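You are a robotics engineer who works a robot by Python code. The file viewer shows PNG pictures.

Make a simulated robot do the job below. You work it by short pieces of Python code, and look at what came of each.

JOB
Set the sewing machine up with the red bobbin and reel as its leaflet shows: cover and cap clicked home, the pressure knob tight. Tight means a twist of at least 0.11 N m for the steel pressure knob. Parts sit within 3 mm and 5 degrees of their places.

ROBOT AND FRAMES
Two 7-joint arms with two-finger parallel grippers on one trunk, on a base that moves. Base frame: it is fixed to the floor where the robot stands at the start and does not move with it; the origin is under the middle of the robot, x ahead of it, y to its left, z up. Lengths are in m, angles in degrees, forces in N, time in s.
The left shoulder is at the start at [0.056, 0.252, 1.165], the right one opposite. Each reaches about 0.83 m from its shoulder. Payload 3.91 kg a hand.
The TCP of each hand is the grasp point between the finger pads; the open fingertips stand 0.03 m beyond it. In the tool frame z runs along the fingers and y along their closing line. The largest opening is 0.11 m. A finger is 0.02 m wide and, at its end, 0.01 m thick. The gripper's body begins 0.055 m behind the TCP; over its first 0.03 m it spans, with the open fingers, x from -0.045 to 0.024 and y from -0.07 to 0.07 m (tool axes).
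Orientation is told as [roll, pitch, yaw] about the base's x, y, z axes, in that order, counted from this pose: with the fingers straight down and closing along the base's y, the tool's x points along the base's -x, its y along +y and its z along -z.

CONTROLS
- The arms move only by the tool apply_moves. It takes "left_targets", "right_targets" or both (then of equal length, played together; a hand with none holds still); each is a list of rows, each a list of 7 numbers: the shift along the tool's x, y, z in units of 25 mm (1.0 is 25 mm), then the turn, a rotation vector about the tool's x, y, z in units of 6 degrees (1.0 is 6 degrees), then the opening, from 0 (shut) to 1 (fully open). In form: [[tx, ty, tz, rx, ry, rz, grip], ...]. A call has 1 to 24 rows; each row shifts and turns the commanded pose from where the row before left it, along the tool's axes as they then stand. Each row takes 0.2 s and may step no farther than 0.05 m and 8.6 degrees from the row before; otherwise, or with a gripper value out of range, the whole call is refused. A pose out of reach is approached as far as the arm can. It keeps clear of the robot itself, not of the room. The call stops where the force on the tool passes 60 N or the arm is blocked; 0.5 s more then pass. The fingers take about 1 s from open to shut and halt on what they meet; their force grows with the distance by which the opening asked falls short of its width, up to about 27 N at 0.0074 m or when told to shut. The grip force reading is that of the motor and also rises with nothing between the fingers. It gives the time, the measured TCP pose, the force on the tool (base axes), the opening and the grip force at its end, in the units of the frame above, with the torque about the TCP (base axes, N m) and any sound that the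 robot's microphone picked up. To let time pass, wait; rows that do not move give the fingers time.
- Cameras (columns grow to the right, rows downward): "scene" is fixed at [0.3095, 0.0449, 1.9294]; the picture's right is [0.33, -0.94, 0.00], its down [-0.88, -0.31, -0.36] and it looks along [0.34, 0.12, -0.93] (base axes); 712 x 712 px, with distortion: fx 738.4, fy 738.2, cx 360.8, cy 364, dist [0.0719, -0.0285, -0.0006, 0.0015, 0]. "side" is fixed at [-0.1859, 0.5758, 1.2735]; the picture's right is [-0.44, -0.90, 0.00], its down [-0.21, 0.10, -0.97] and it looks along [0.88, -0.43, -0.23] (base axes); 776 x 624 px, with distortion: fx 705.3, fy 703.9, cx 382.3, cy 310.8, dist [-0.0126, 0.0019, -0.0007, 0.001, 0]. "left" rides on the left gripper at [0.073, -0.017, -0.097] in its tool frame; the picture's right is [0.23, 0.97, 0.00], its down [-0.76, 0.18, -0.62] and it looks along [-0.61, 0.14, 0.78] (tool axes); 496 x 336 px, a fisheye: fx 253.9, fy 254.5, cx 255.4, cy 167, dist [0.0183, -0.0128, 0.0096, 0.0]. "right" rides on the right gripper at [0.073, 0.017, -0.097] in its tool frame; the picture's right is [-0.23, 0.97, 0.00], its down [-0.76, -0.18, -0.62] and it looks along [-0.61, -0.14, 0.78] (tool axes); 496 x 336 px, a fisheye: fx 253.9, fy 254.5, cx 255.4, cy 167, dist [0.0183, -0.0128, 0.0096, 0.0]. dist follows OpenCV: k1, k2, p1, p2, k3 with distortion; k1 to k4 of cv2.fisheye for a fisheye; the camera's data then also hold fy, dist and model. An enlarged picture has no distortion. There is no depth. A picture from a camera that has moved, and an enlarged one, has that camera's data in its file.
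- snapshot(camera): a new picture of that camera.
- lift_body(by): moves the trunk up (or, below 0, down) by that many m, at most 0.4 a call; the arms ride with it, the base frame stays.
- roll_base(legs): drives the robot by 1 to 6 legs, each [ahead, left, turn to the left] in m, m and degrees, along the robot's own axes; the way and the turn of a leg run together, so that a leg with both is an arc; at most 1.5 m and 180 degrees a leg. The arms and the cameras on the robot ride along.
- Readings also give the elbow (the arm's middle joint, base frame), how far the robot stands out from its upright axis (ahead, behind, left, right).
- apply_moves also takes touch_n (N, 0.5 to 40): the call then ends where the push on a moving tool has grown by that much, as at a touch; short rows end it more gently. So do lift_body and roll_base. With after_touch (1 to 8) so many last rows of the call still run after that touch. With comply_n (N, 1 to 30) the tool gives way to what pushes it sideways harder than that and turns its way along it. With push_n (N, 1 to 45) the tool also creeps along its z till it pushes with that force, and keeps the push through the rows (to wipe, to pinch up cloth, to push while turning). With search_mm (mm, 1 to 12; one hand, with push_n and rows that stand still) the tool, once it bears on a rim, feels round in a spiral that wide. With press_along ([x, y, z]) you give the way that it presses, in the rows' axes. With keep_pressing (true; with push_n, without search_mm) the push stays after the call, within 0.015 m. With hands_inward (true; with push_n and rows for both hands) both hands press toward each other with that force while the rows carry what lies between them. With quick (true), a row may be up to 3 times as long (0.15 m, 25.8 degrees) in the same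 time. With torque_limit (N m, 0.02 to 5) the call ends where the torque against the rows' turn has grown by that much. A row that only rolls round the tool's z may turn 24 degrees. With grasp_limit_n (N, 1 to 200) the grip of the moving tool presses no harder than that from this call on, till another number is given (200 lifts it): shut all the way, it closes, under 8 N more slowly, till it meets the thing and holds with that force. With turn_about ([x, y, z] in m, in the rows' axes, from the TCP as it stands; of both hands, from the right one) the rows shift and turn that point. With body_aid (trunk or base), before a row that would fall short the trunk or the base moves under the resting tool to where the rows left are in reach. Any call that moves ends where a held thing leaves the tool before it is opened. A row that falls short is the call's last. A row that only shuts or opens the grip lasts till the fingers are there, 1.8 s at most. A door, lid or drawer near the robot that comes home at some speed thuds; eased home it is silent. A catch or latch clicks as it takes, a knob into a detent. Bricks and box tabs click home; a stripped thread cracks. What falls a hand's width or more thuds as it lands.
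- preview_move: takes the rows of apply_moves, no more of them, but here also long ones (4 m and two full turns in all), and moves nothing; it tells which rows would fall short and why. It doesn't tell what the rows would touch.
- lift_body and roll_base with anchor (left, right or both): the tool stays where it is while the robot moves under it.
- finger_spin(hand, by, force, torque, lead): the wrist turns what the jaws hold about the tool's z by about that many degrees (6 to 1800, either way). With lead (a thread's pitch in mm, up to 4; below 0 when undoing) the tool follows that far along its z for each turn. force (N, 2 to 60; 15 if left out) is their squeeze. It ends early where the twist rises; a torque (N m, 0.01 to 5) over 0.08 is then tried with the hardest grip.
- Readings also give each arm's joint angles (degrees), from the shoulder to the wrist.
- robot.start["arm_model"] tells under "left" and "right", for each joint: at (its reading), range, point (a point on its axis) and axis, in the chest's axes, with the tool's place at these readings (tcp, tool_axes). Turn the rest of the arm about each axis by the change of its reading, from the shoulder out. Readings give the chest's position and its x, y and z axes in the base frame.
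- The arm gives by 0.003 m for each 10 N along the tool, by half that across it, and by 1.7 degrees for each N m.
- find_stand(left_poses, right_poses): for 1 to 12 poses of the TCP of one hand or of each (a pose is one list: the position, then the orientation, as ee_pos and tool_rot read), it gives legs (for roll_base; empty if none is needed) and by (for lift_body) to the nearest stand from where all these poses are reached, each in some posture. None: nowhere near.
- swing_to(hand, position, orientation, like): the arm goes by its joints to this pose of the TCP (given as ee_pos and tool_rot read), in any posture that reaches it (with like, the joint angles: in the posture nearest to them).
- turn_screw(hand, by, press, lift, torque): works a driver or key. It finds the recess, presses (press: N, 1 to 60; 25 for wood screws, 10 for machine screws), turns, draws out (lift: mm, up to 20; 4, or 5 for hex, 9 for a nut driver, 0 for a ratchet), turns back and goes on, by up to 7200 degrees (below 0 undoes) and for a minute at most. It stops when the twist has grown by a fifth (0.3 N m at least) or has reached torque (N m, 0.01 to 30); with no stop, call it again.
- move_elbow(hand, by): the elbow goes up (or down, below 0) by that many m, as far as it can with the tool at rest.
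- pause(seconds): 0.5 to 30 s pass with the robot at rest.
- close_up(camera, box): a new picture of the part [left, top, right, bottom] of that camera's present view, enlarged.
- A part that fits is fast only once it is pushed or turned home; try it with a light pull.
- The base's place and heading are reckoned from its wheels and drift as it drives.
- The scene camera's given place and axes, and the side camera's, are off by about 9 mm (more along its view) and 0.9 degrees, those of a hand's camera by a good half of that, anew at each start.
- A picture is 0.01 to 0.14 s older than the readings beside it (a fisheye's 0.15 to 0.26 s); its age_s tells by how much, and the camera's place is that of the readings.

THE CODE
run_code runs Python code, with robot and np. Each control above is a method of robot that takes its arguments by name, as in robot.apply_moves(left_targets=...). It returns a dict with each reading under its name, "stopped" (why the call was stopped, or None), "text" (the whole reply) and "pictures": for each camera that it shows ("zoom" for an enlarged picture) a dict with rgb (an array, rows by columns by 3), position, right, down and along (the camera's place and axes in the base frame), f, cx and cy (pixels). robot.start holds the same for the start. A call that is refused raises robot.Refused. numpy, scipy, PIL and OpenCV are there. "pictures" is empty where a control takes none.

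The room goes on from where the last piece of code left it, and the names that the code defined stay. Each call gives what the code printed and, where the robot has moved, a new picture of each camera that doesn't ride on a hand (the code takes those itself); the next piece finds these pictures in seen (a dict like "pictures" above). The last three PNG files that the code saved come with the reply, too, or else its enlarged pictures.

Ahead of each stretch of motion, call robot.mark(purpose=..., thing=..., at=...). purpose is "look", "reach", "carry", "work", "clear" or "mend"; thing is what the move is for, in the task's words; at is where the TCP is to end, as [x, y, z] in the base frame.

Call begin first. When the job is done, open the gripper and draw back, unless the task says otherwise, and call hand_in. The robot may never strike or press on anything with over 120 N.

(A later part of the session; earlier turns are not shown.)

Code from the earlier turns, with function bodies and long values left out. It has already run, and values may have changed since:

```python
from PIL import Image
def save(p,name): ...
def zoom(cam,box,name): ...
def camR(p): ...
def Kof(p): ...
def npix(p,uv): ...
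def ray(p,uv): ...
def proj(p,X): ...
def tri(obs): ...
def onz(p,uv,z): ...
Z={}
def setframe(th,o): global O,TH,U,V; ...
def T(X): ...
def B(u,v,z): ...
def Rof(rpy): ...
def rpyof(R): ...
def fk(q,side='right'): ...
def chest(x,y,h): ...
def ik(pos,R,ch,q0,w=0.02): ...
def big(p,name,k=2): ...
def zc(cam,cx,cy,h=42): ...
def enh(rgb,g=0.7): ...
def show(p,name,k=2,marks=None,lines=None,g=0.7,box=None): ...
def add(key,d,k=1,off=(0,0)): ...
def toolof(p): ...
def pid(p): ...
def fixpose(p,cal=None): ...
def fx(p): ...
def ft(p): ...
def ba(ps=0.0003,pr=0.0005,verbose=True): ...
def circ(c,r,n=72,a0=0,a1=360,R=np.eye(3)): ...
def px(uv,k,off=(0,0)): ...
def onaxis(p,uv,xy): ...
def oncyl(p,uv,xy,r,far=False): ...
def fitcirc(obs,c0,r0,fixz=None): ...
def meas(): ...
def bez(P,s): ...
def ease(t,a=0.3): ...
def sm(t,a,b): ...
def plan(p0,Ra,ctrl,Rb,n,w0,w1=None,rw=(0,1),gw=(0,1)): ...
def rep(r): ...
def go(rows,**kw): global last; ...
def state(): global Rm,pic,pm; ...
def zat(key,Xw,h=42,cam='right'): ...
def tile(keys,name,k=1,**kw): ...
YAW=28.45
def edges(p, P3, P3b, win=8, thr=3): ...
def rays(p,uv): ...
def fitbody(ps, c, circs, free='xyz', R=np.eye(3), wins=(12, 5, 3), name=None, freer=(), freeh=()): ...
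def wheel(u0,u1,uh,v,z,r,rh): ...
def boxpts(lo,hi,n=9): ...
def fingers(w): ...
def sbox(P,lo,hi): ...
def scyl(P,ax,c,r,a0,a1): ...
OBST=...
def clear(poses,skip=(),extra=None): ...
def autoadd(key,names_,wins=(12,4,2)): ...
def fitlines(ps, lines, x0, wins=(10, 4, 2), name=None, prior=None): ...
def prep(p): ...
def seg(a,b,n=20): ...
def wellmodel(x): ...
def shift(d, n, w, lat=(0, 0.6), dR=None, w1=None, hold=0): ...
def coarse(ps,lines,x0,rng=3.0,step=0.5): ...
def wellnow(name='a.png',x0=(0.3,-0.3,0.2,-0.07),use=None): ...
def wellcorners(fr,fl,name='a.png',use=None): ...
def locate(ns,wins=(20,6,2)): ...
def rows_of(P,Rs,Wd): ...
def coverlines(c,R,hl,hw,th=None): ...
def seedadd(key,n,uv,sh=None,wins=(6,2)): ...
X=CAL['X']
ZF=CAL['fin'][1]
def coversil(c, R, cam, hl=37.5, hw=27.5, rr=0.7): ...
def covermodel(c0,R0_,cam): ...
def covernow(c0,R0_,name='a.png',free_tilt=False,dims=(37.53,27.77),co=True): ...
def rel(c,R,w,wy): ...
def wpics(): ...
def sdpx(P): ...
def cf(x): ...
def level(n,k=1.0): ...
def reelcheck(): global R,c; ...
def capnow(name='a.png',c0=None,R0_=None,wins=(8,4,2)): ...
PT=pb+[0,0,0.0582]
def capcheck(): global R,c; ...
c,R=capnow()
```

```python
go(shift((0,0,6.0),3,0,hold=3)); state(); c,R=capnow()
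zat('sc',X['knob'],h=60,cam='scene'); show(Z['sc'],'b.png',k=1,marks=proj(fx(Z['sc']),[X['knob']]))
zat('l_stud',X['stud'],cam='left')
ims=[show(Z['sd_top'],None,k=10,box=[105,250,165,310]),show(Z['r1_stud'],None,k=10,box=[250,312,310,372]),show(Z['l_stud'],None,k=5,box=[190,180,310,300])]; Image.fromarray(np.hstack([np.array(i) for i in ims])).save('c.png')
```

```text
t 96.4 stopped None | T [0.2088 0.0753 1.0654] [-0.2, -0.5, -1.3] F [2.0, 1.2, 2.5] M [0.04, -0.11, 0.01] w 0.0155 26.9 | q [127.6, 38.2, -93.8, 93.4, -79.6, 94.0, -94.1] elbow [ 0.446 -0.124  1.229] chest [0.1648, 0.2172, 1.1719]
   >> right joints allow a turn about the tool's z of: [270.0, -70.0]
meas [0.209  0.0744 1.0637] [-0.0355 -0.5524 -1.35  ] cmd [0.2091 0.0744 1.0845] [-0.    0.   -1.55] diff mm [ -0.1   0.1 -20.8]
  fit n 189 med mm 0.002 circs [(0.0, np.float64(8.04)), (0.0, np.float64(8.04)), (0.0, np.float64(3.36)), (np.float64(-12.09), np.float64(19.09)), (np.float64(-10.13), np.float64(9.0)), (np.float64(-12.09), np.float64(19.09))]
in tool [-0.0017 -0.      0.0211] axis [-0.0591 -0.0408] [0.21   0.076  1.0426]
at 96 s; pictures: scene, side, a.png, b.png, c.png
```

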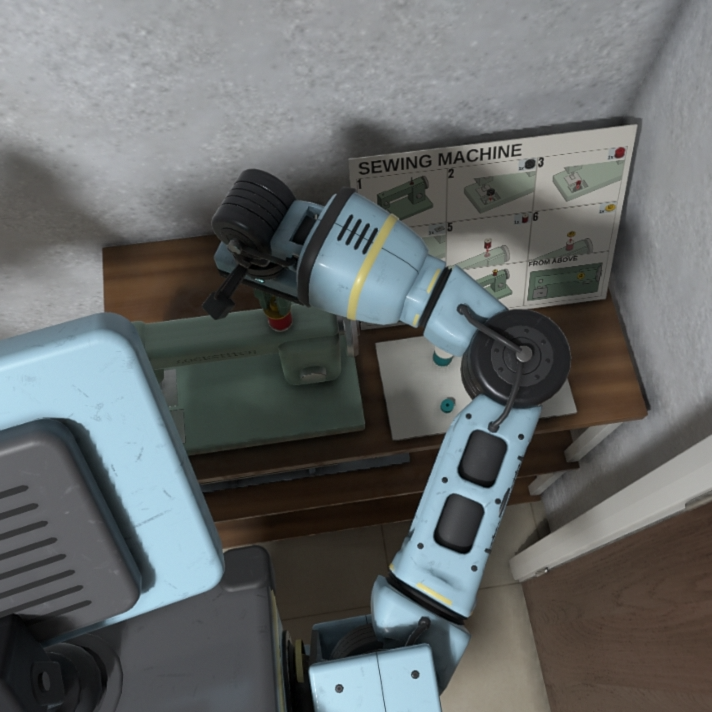

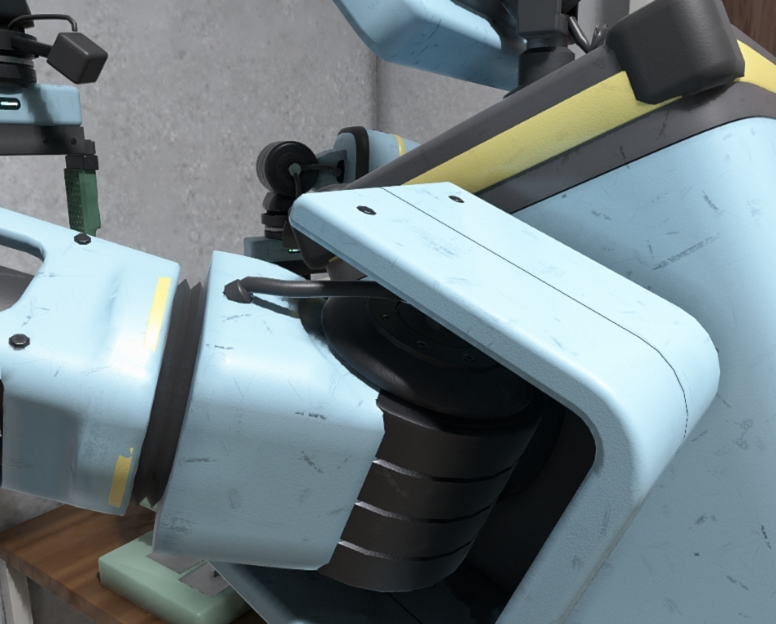

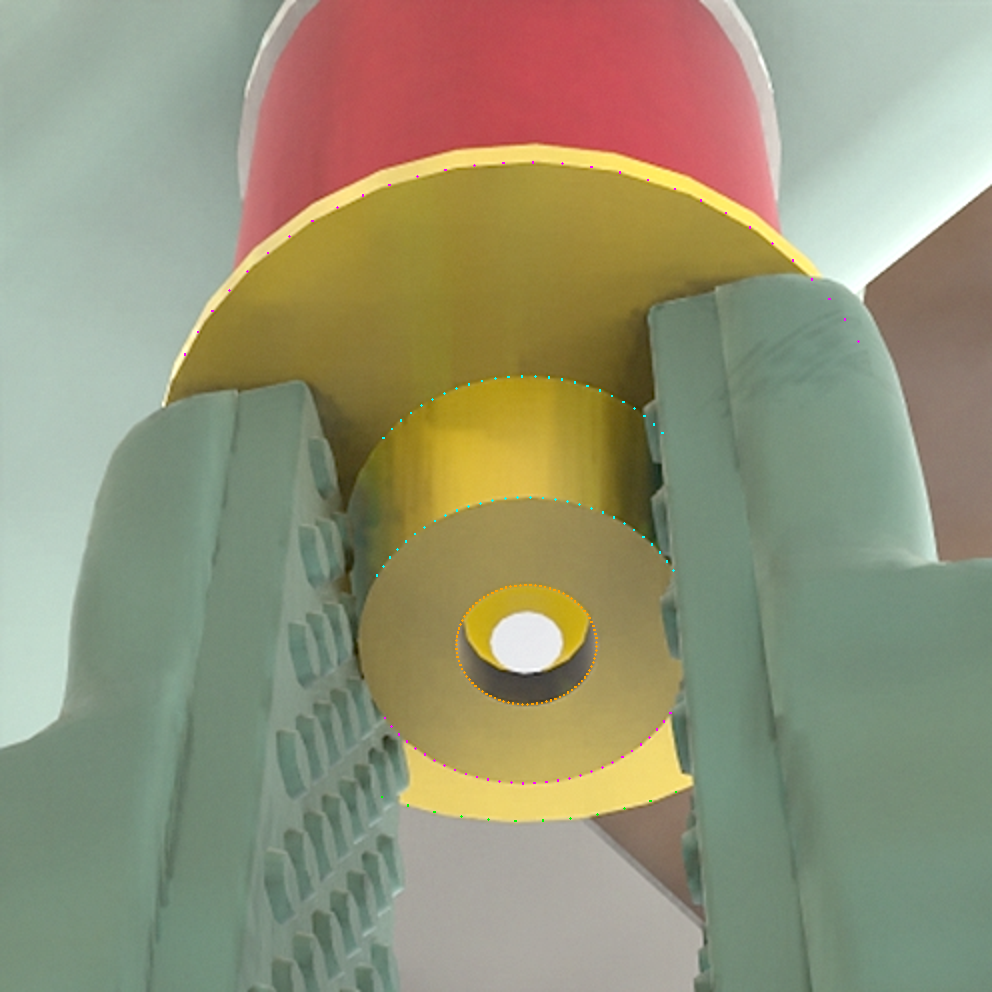

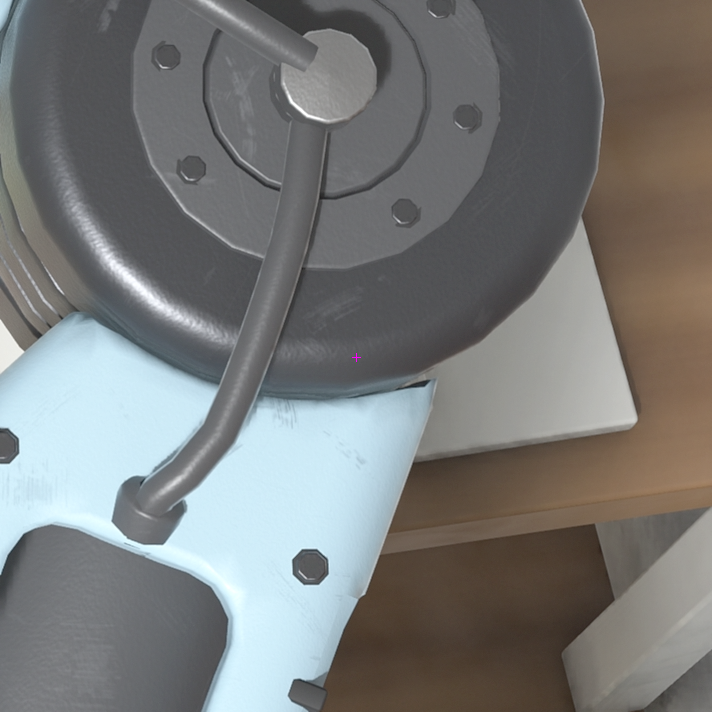

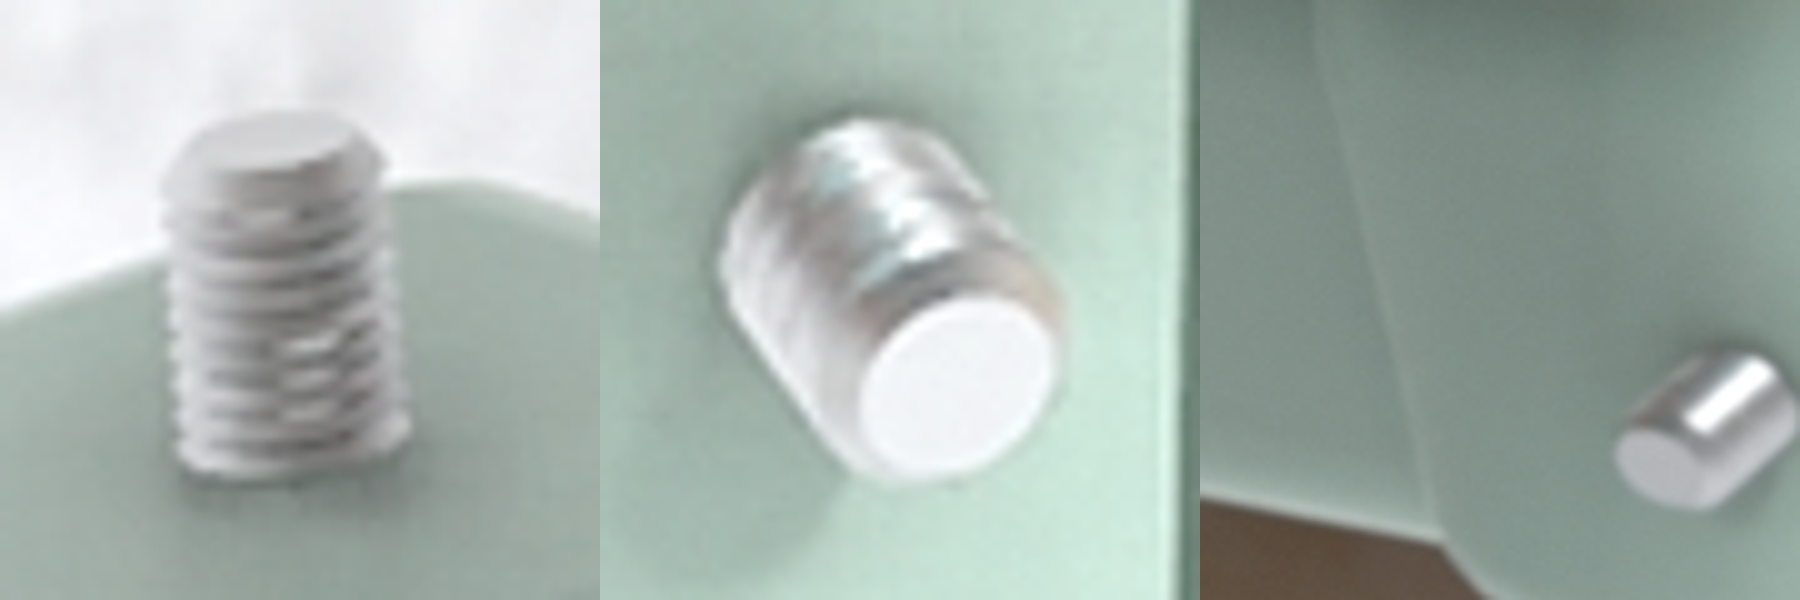

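```python
go(shift((0,0.4,2.7),2,0,hold=3)); state(); c,R=capnow()
```

```text
t 97.5 stopped None | T [0.2088 0.0753 1.0655] [-0.2, -0.4, -1.3] F [1.8, 1.7, -1.9] M [0.09, -0.09, 0.06] w 0.0155 26.6 | q [127.6, 38.2, -93.8, 93.4, -79.5, 94.1, -94.1] elbow [ 0.446 -0.124  1.229] chest [0.165, 0.2172, 1.1719]
   >> right joints allow a turn about the tool's z of: [270.0, -70.0]
meas [0.2091 0.0744 1.0637] [-0.05   -0.4936 -1.3144] cmd [0.2091 0.0744 1.0845] [-0.    0.   -1.55] diff mm [ -0.    0.1 -20.8]
  fit n 190 med mm 0.004 circs [(0.0, np.float64(8.04)), (0.0, np.float64(8.04)), (0.0, np.float64(3.36)), (np.float64(-12.09), np.float64(19.09)), (np.float64(-10.13), np.float64(9.0)), (np.float64(-12.09), np.float64(19.09))]
in tool [-0.0016 -0.      0.0211] axis [-0.0352 -0.0361] [0.2101 0.076  1.0426]
at 98 s; pictures: scene, side, a.png
```

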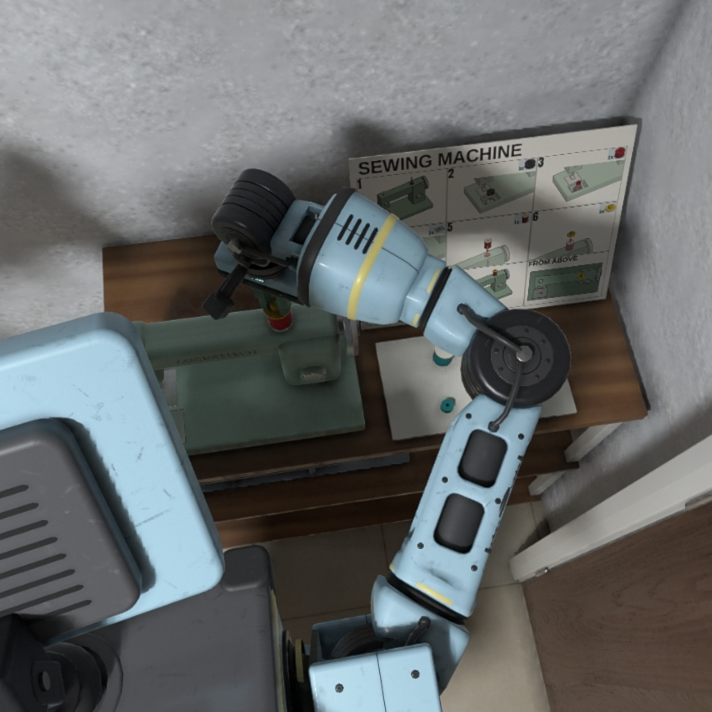

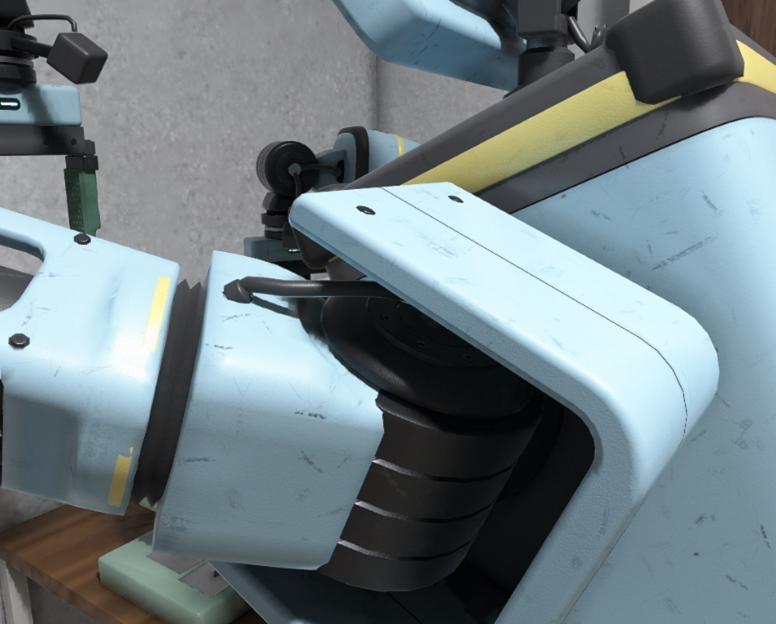

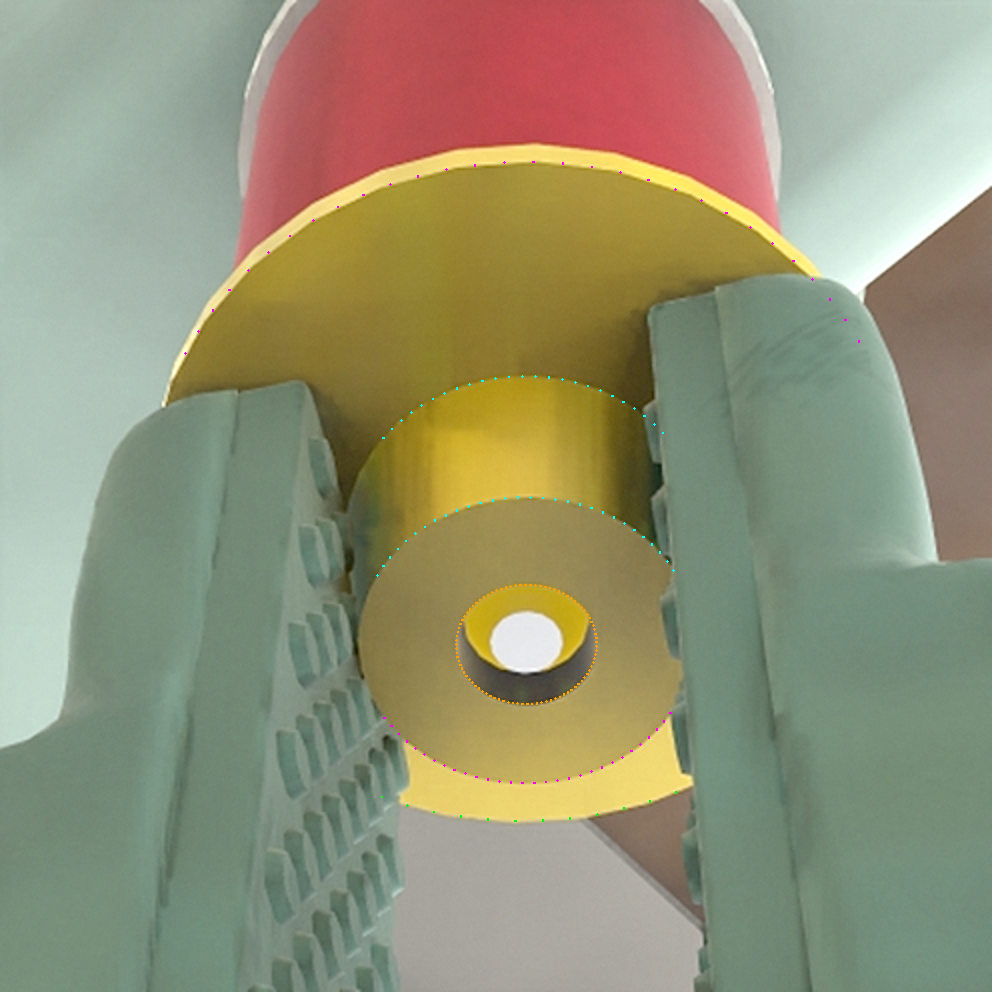

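```python
kw,_,KM=fitbody([fx(Z[k]) for k in ['r3_knob','r1_trayB','sd_tray','sc_tray','r_tray']],X['knob'],[(0,0.0105,0,360)],free='xyz',freer=(0,),wins=(4,2),name=None); print(T(kw),T(X['knob']))
p0=pm-(c-PT)+[0,0,0.001]; Rnow=Rof([-0.12,-0.4,-1.35])
robot.mark(purpose='clear',thing='cap',at=[float(v) for v in p0+[0,0,0.03]])
go([[0]*6+[0.04/0.11]])
OBST['reel']=lambda P:np.minimum(scyl(P,2,[0.21,0.076],0.019,0.98,1.032),scyl(P,2,[0.21,0.076],0.009,0.98,1.043))
Rg=Rof([0,0,YAW-90]); g=kw+[0,0,ZF-0.0105]; pre=g+[0,0,0.028]
ctrl=[p0+[0,0,0.04],p0+[0,0,0.05]+U*0.02-V*0.02,B(0.42,-0.02,1.12),B(0.56,-0.04,1.03),pre+[0,0,0.07],pre+[0,0,0.03],pre]
PP=plan(p0,Rnow,ctrl,Rg,90,0.04,rw=(0.25,0.92)); cl=clear(list(zip(*PP))[12:]); print(cl)
PL=plan(p0,Rnow,ctrl,Rg,18,0.04,rw=(0.25,0.92)); rows=rows_of(*PL); print(T(PL[0][:6]))
if cl[0][2]>8:
    robot.mark(purpose='reach',thing='pressure knob',at=[float(v) for v in g])
    go(rows+[[0]*6+[rows[-1][6]]]*2); CMD=(PL[0][-1],PL[1][-1]); state()
    show(pic,'a.png',marks=proj(fx(pic),[kw])); zat('k1',kw-[0,0,0.005]); show(Z['k1'],'b.png',lines=[proj(fx(Z['k1']),circ(kw,KM[0][1]))],g=1)
```

```text
fit n 418 med mm 0.116 circs [(0.0, np.float64(10.51))]
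[ 0.579  -0.0375  0.8035] [ 0.5797 -0.0373  0.8024]
t 98.3 stopped None | T [0.2093 0.0734 1.0678] [-0.3, 0.0, -1.3] F [0.1, -0.2, 0.2] M [0.0, 0.03, 0.0] w 0.0406 0.0 | q [127.7, 38.0, -93.7, 93.0, -79.0, 94.5, -94.3] elbow [ 0.446 -0.122  1.231] chest [0.1647, 0.2171, 1.1719]
   >> right joints allow a turn about the tool's z of: [270.0, -70.0]
[('fing', 'reel', 12.3), ('fing', 'pin', 15.0), ('fing', 'arm', 67.6), ('fing', 'wheel', 68.9), ('fing', 'pillar', 69.7)]
[[0.2086 0.0742 1.0645]
 [0.2087 0.0741 1.0684]
 [0.2112 0.0724 1.0796]
 [0.2245 0.0654 1.0915]
 [0.2487 0.0547 1.0975]
 [0.2813 0.0418 1.098 ]]
t 102.4 stopped None | T [ 0.5788 -0.0411  0.8523] [-0.3, -0.2, -61.8] F [-0.3, -0.4, 0.2] M [0.0, 0.0, 0.01] w 0.0406 0.1 | q [104.8, 83.4, -101.3, 91.3, -91.7, 70.2, -80.5] elbow [ 0.596 -0.328  1.149] chest [0.1637, 0.217, 1.174]
   >> right joints allow a turn about the tool's z of: [250.0, -90.0]
meas [ 0.5791 -0.0413  0.8528] [ -0.2873  -0.225  -61.8838] cmd [ 0.579  -0.0375  0.8515] [  0.     0.   -61.55] diff mm [ 0.1 -3.9  1.3]
at 102 s; pictures: scene, side, a.png, b.png
```

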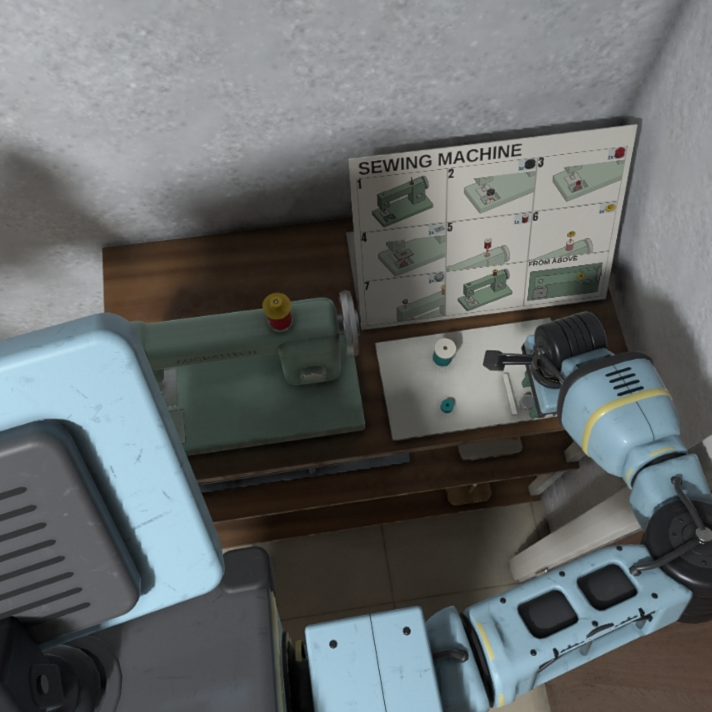

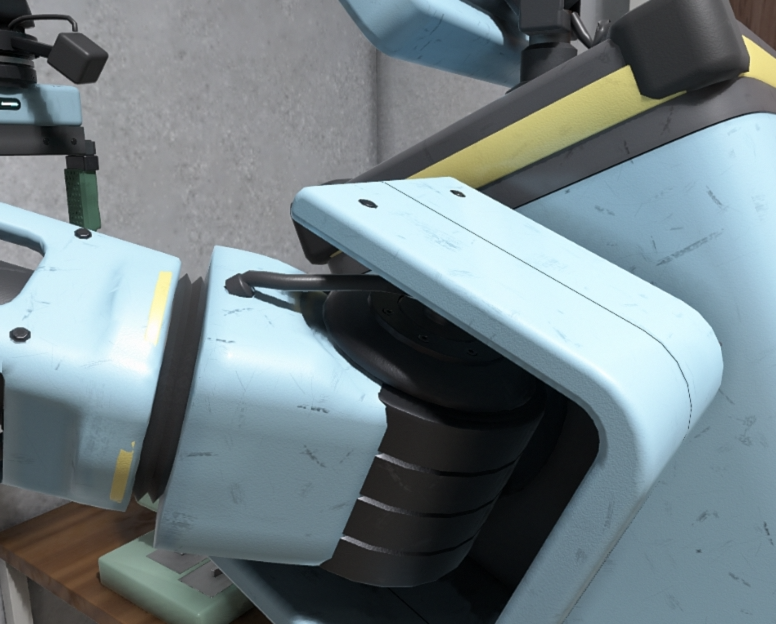

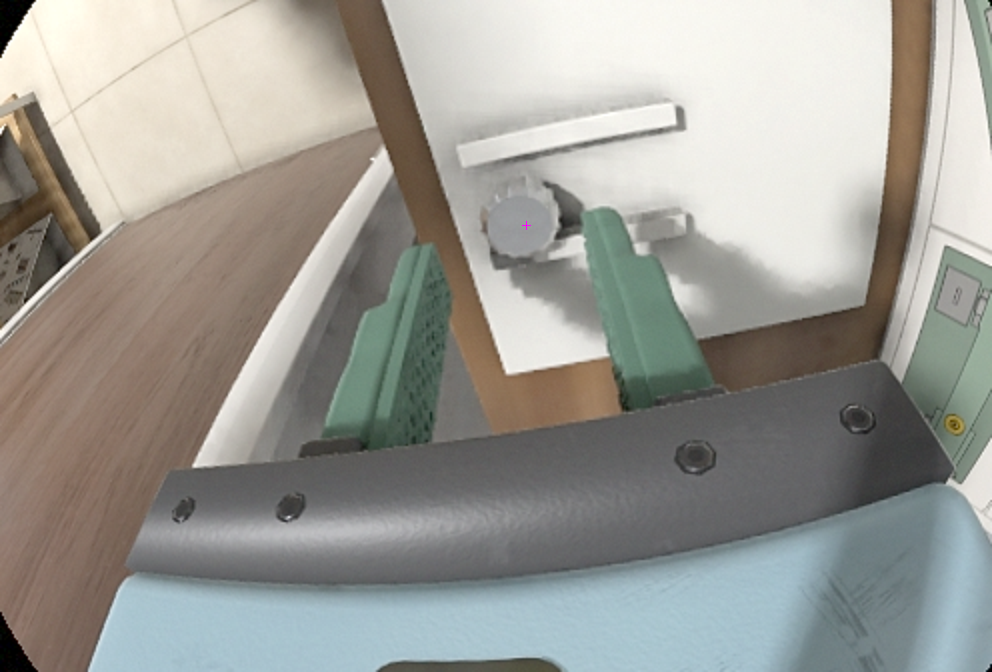

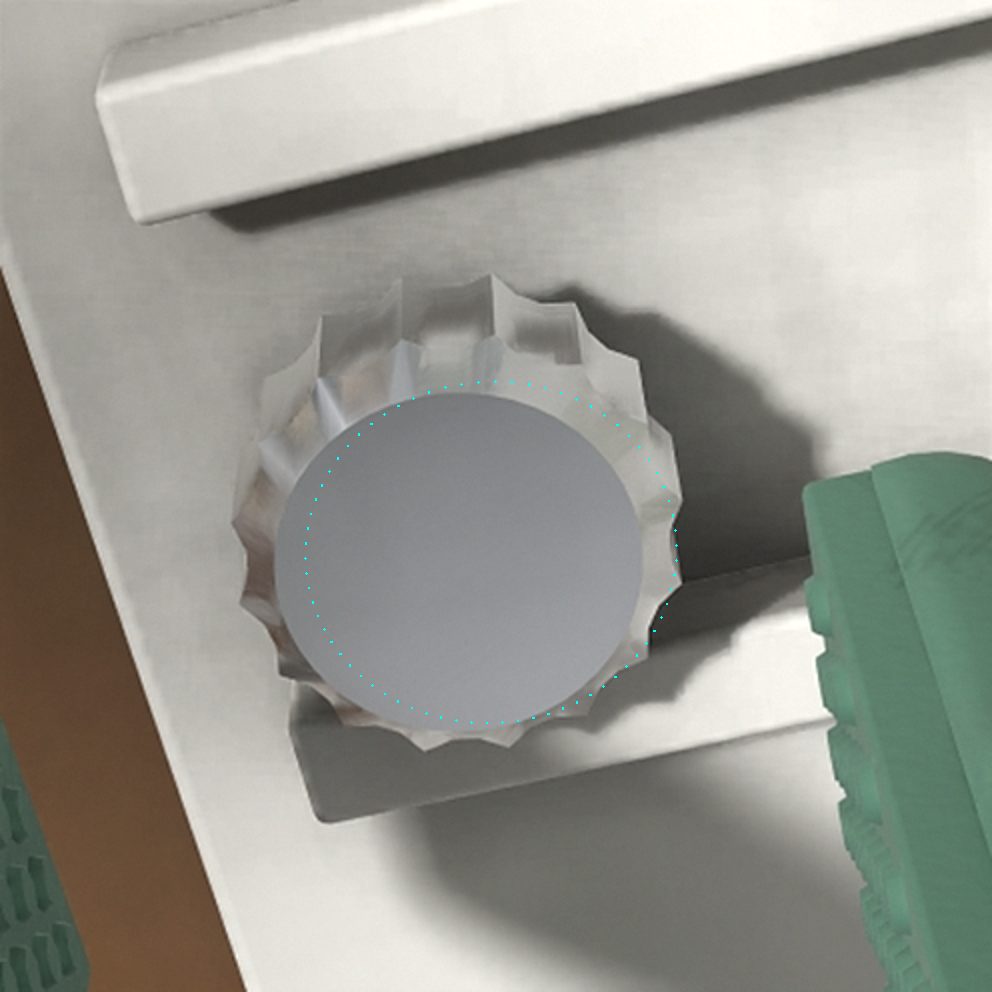

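```python
print(KM, ZF, kw, T(kw))
print(T(pm), rpyof(Rm))
```

```text
[[0, np.float64(0.010509838026994697), 0, 360]] 0.030438934814704794 [ 0.7688 -0.095   0.8035] [ 0.579  -0.0375  0.8035]
[ 0.5791 -0.0413  0.8528] [ -0.2873  -0.225  -61.8838]
at 102 s; pictures: none, as the robot has not moved
```

```python
p=fx(Z['k1']); print(p['rgb'].shape)
c0=onz(p,(229,281),kw[2])
c,R,cs=fitbody(p,c0,KM,free='xy',name='a.png'); print(T(c), (Rm.T@(c-pm)*1e3).round(2))
c2,R,cs=fitbody(p,c0,KM,free='xyz'); print(T(c2), (Rm.T@(c2-pm)*1e3).round(2))
show(pic,'b.png',k=2)
print([k for k in Z.keys()])
```

```text
(496, 496, 3)
  fit n 80 med mm 0.033 circs [(0.0, np.float64(10.51))]
[ 0.5791 -0.0394  0.8035] [ 0.2   2.15 49.25]
  fit n 79 med mm 0.013 circs [(0.0, np.float64(10.51))]
[ 0.5793 -0.0395  0.803 ] [-0.03  2.11 49.76]
['sc_tray', 'sd_tray', 'sc_mach', 'sd_well', 'sd_top', 'l_well', 'r_tray', 'r_mach0', 'l_tray0', 'r_f1', 'r_f2', 'r1_well', 'r1_stud', 'r1_pin', 'r1_trayA', 'r1_trayB', 'l1_well', 'l1_stud', 'l1_tray', 'r2_case', 'r2_cap', 'r2_teal', 'r2_cover', 'r2_red', 'sc_tray2', 'sc_tray3', 'r2_f2', 'r3_case', 'r3_teal', 'r3_cap', 'r3_cover', 'r3_red', 'r3_knob', 'r3_tb', 'r3_rb', 'r4', 'r4_cap', 'r4_tb', 'r4_rb', 'r5', 'sd5', 'l5', 'r5_FL', 'r5_FR', 'r5_np', 'r5_case', 'r5_ring', 'w_FL', 'w_FR', 'w_np', 'w_ring', 'h', 'sc', 'v6_redbob', 'v6_tealbob', 'v6_cap', 'h2', 'v7_redbob', 'v7_tealbob', 'v8_tealbob', 'c_1', 'c_4', 'c_m', 'c_t', 'c_tb', 'c_a', 'c_b', 'sd', 'p1', 'lp', 'lp2', 'reel0', 'reel0b', 'reel0c', 'sc_reel', 'l_reel', 'l_stud', 'k1']
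at 102 s; pictures: a.png, b.png
```

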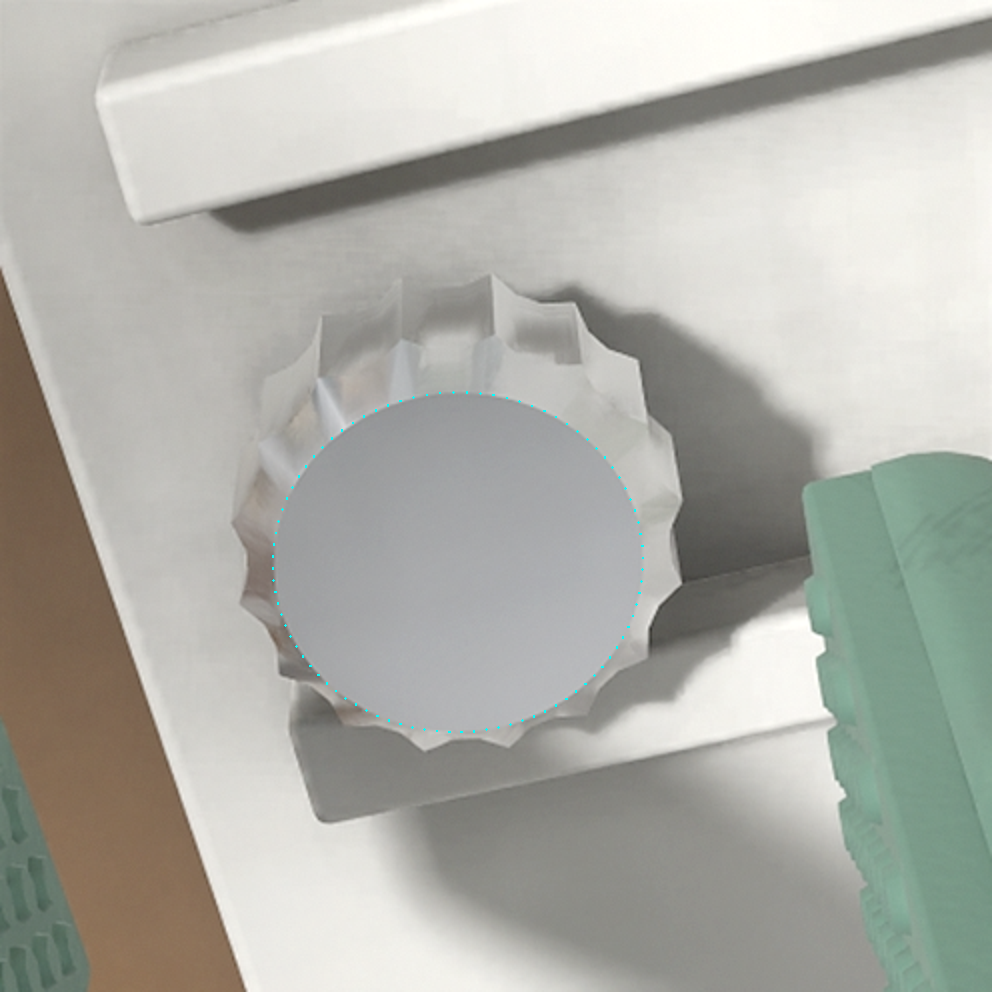

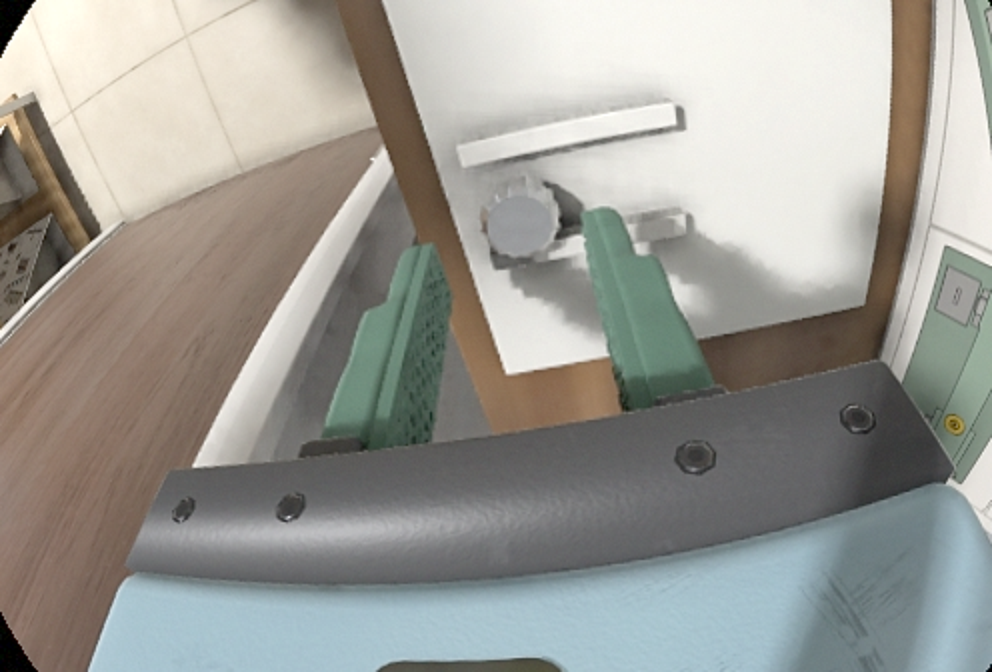

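```python
ck=(c+c2)/2
tgt=np.array([ck[0],ck[1],ck[2]+ZF-0.0110])
robot.mark(purpose='reach',thing='pressure knob',at=[float(x) for x in tgt])
d=(T(tgt)-T(pm))*1e3; print(d)
rows=shift(d,7,0.0406,dR=level(-Rm[:,2]),hold=2)
go(rows)
state()
Z['h']=zc('right',255,128,42)
p=fx(Z['h'])
c,R,cs=fitbody(p,ck,KM,free='xyz',name='a.png',wins=(20,10,5,3)); print(T(c), (Rm.T@(c-pm)*1e3).round(2))
```

```text
[  0.1224   1.8814 -30.0748]
t 104.3 stopped None | T [ 0.5781 -0.0353  0.8227] [-0.2, 0.3, -61.9] F [-0.1, 0.1, -0.8] M [0.02, -0.01, 0.03] w 0.0406 0.0 | q [101.3, 80.9, -102.3, 88.0, -90.9, 65.5, -81.4] elbow [ 0.592 -0.318  1.141] chest [0.1637, 0.2171, 1.174]
   >> right joints allow a turn about the tool's z of: [250.0, -90.0]
meas [ 0.5791 -0.0375  0.8218] [ -0.2616   0.2618 -61.9026] cmd [ 0.579  -0.0375  0.8515] [  0.     0.   -61.55] diff mm [  0.2   0.  -29.6]
  fit n 83 med mm 0.015 circs [(0.0, np.float64(10.51))]
[ 0.5796 -0.0393  0.8024] [-0.58 -1.79 19.48]
at 104 s; pictures: scene, side, a.png
```

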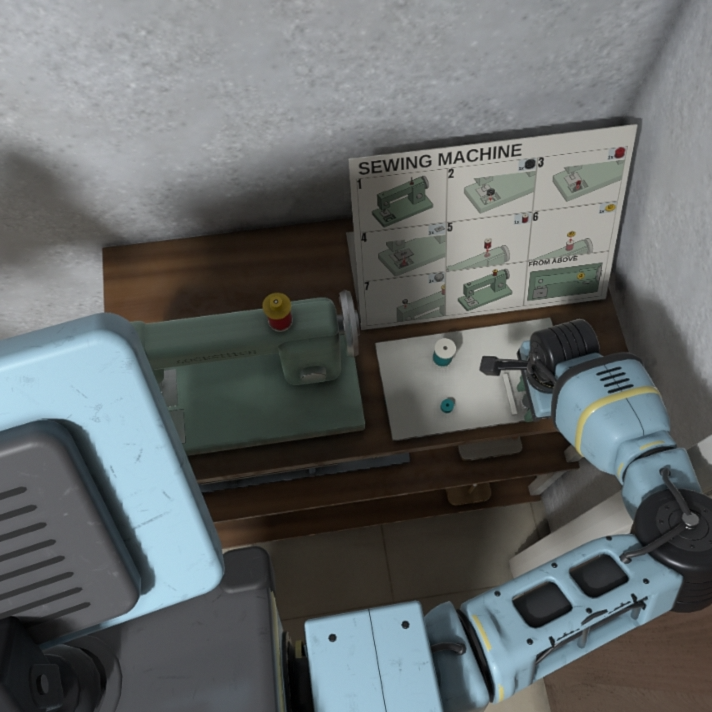

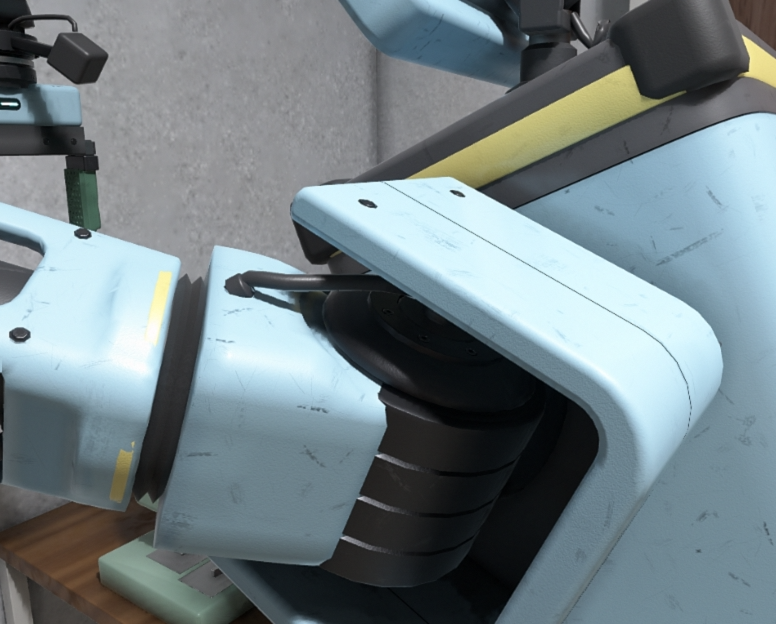

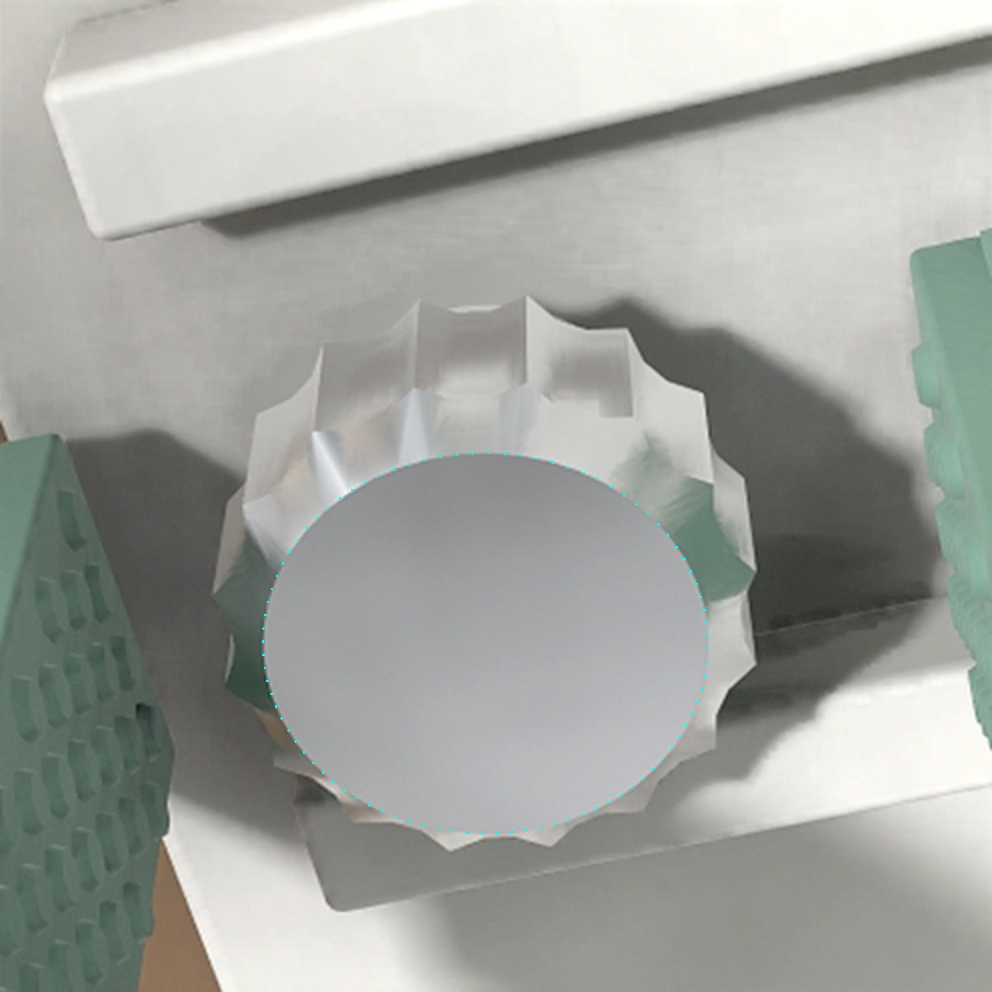

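```python
rows=[[-0.45/25,-1.0/25,0,0,0,0,0.034/0.11],[0,0,0,0,0,0,0],[0,0,0,0,0,0,0]]
go(rows)
state()
Z['h']=zc('right',255,128,42)
p=fx(Z['h'])
c,R,cs=fitbody(p,pm+Rm@np.array([0,0,0.0195]),KM,free='xyz',name='a.png',wins=(20,10,5,3)); print(T(c), (Rm.T@(c-pm)*1e3).round(2))
c,R,cs=fitbody(p,c,KM,free='xyzab',name='a.png',wins=(5,3)); print(T(c), (Rm.T@(c-pm)*1e3).round(2), np.degrees(Rm.T@R[:,2]).round(2), np.degrees(R[:,2]).round(2))
```

```text
t 105.2 stopped None | T [ 0.5798 -0.0384  0.823 ] [0.1, 0.3, -61.7] F [0.2, 0.9, 0.3] M [-0.02, -0.01, -0.01] w 0.0235 27.3 | q [101.2, 81.4, -102.3, 88.5, -91.1, 65.1, -81.3] elbow [ 0.59  -0.32   1.141] chest [0.1637, 0.217, 1.174]
   >> right joints allow a turn about the tool's z of: [250.0, -90.0]
meas [ 0.5795 -0.0386  0.8219] [  0.0957   0.2553 -61.864 ] cmd [ 0.579  -0.0375  0.8515] [  0.     0.   -61.55] diff mm [  0.6  -1.1 -29.5]
  fit n 81 med mm 0.016 circs [(0.0, np.float64(10.51))]
[ 0.5791 -0.0386  0.8023] [ 0.37 -0.08 19.67]
  fit n 84 med mm 0.012 circs [(0.0, np.float64(10.51))]
[ 0.579  -0.0386  0.8024] [ 0.43 -0.06 19.57] [  0.05   0.35 -57.29] [ 0.32 -0.06 57.29]
at 105 s; pictures: scene, side, a.png
```

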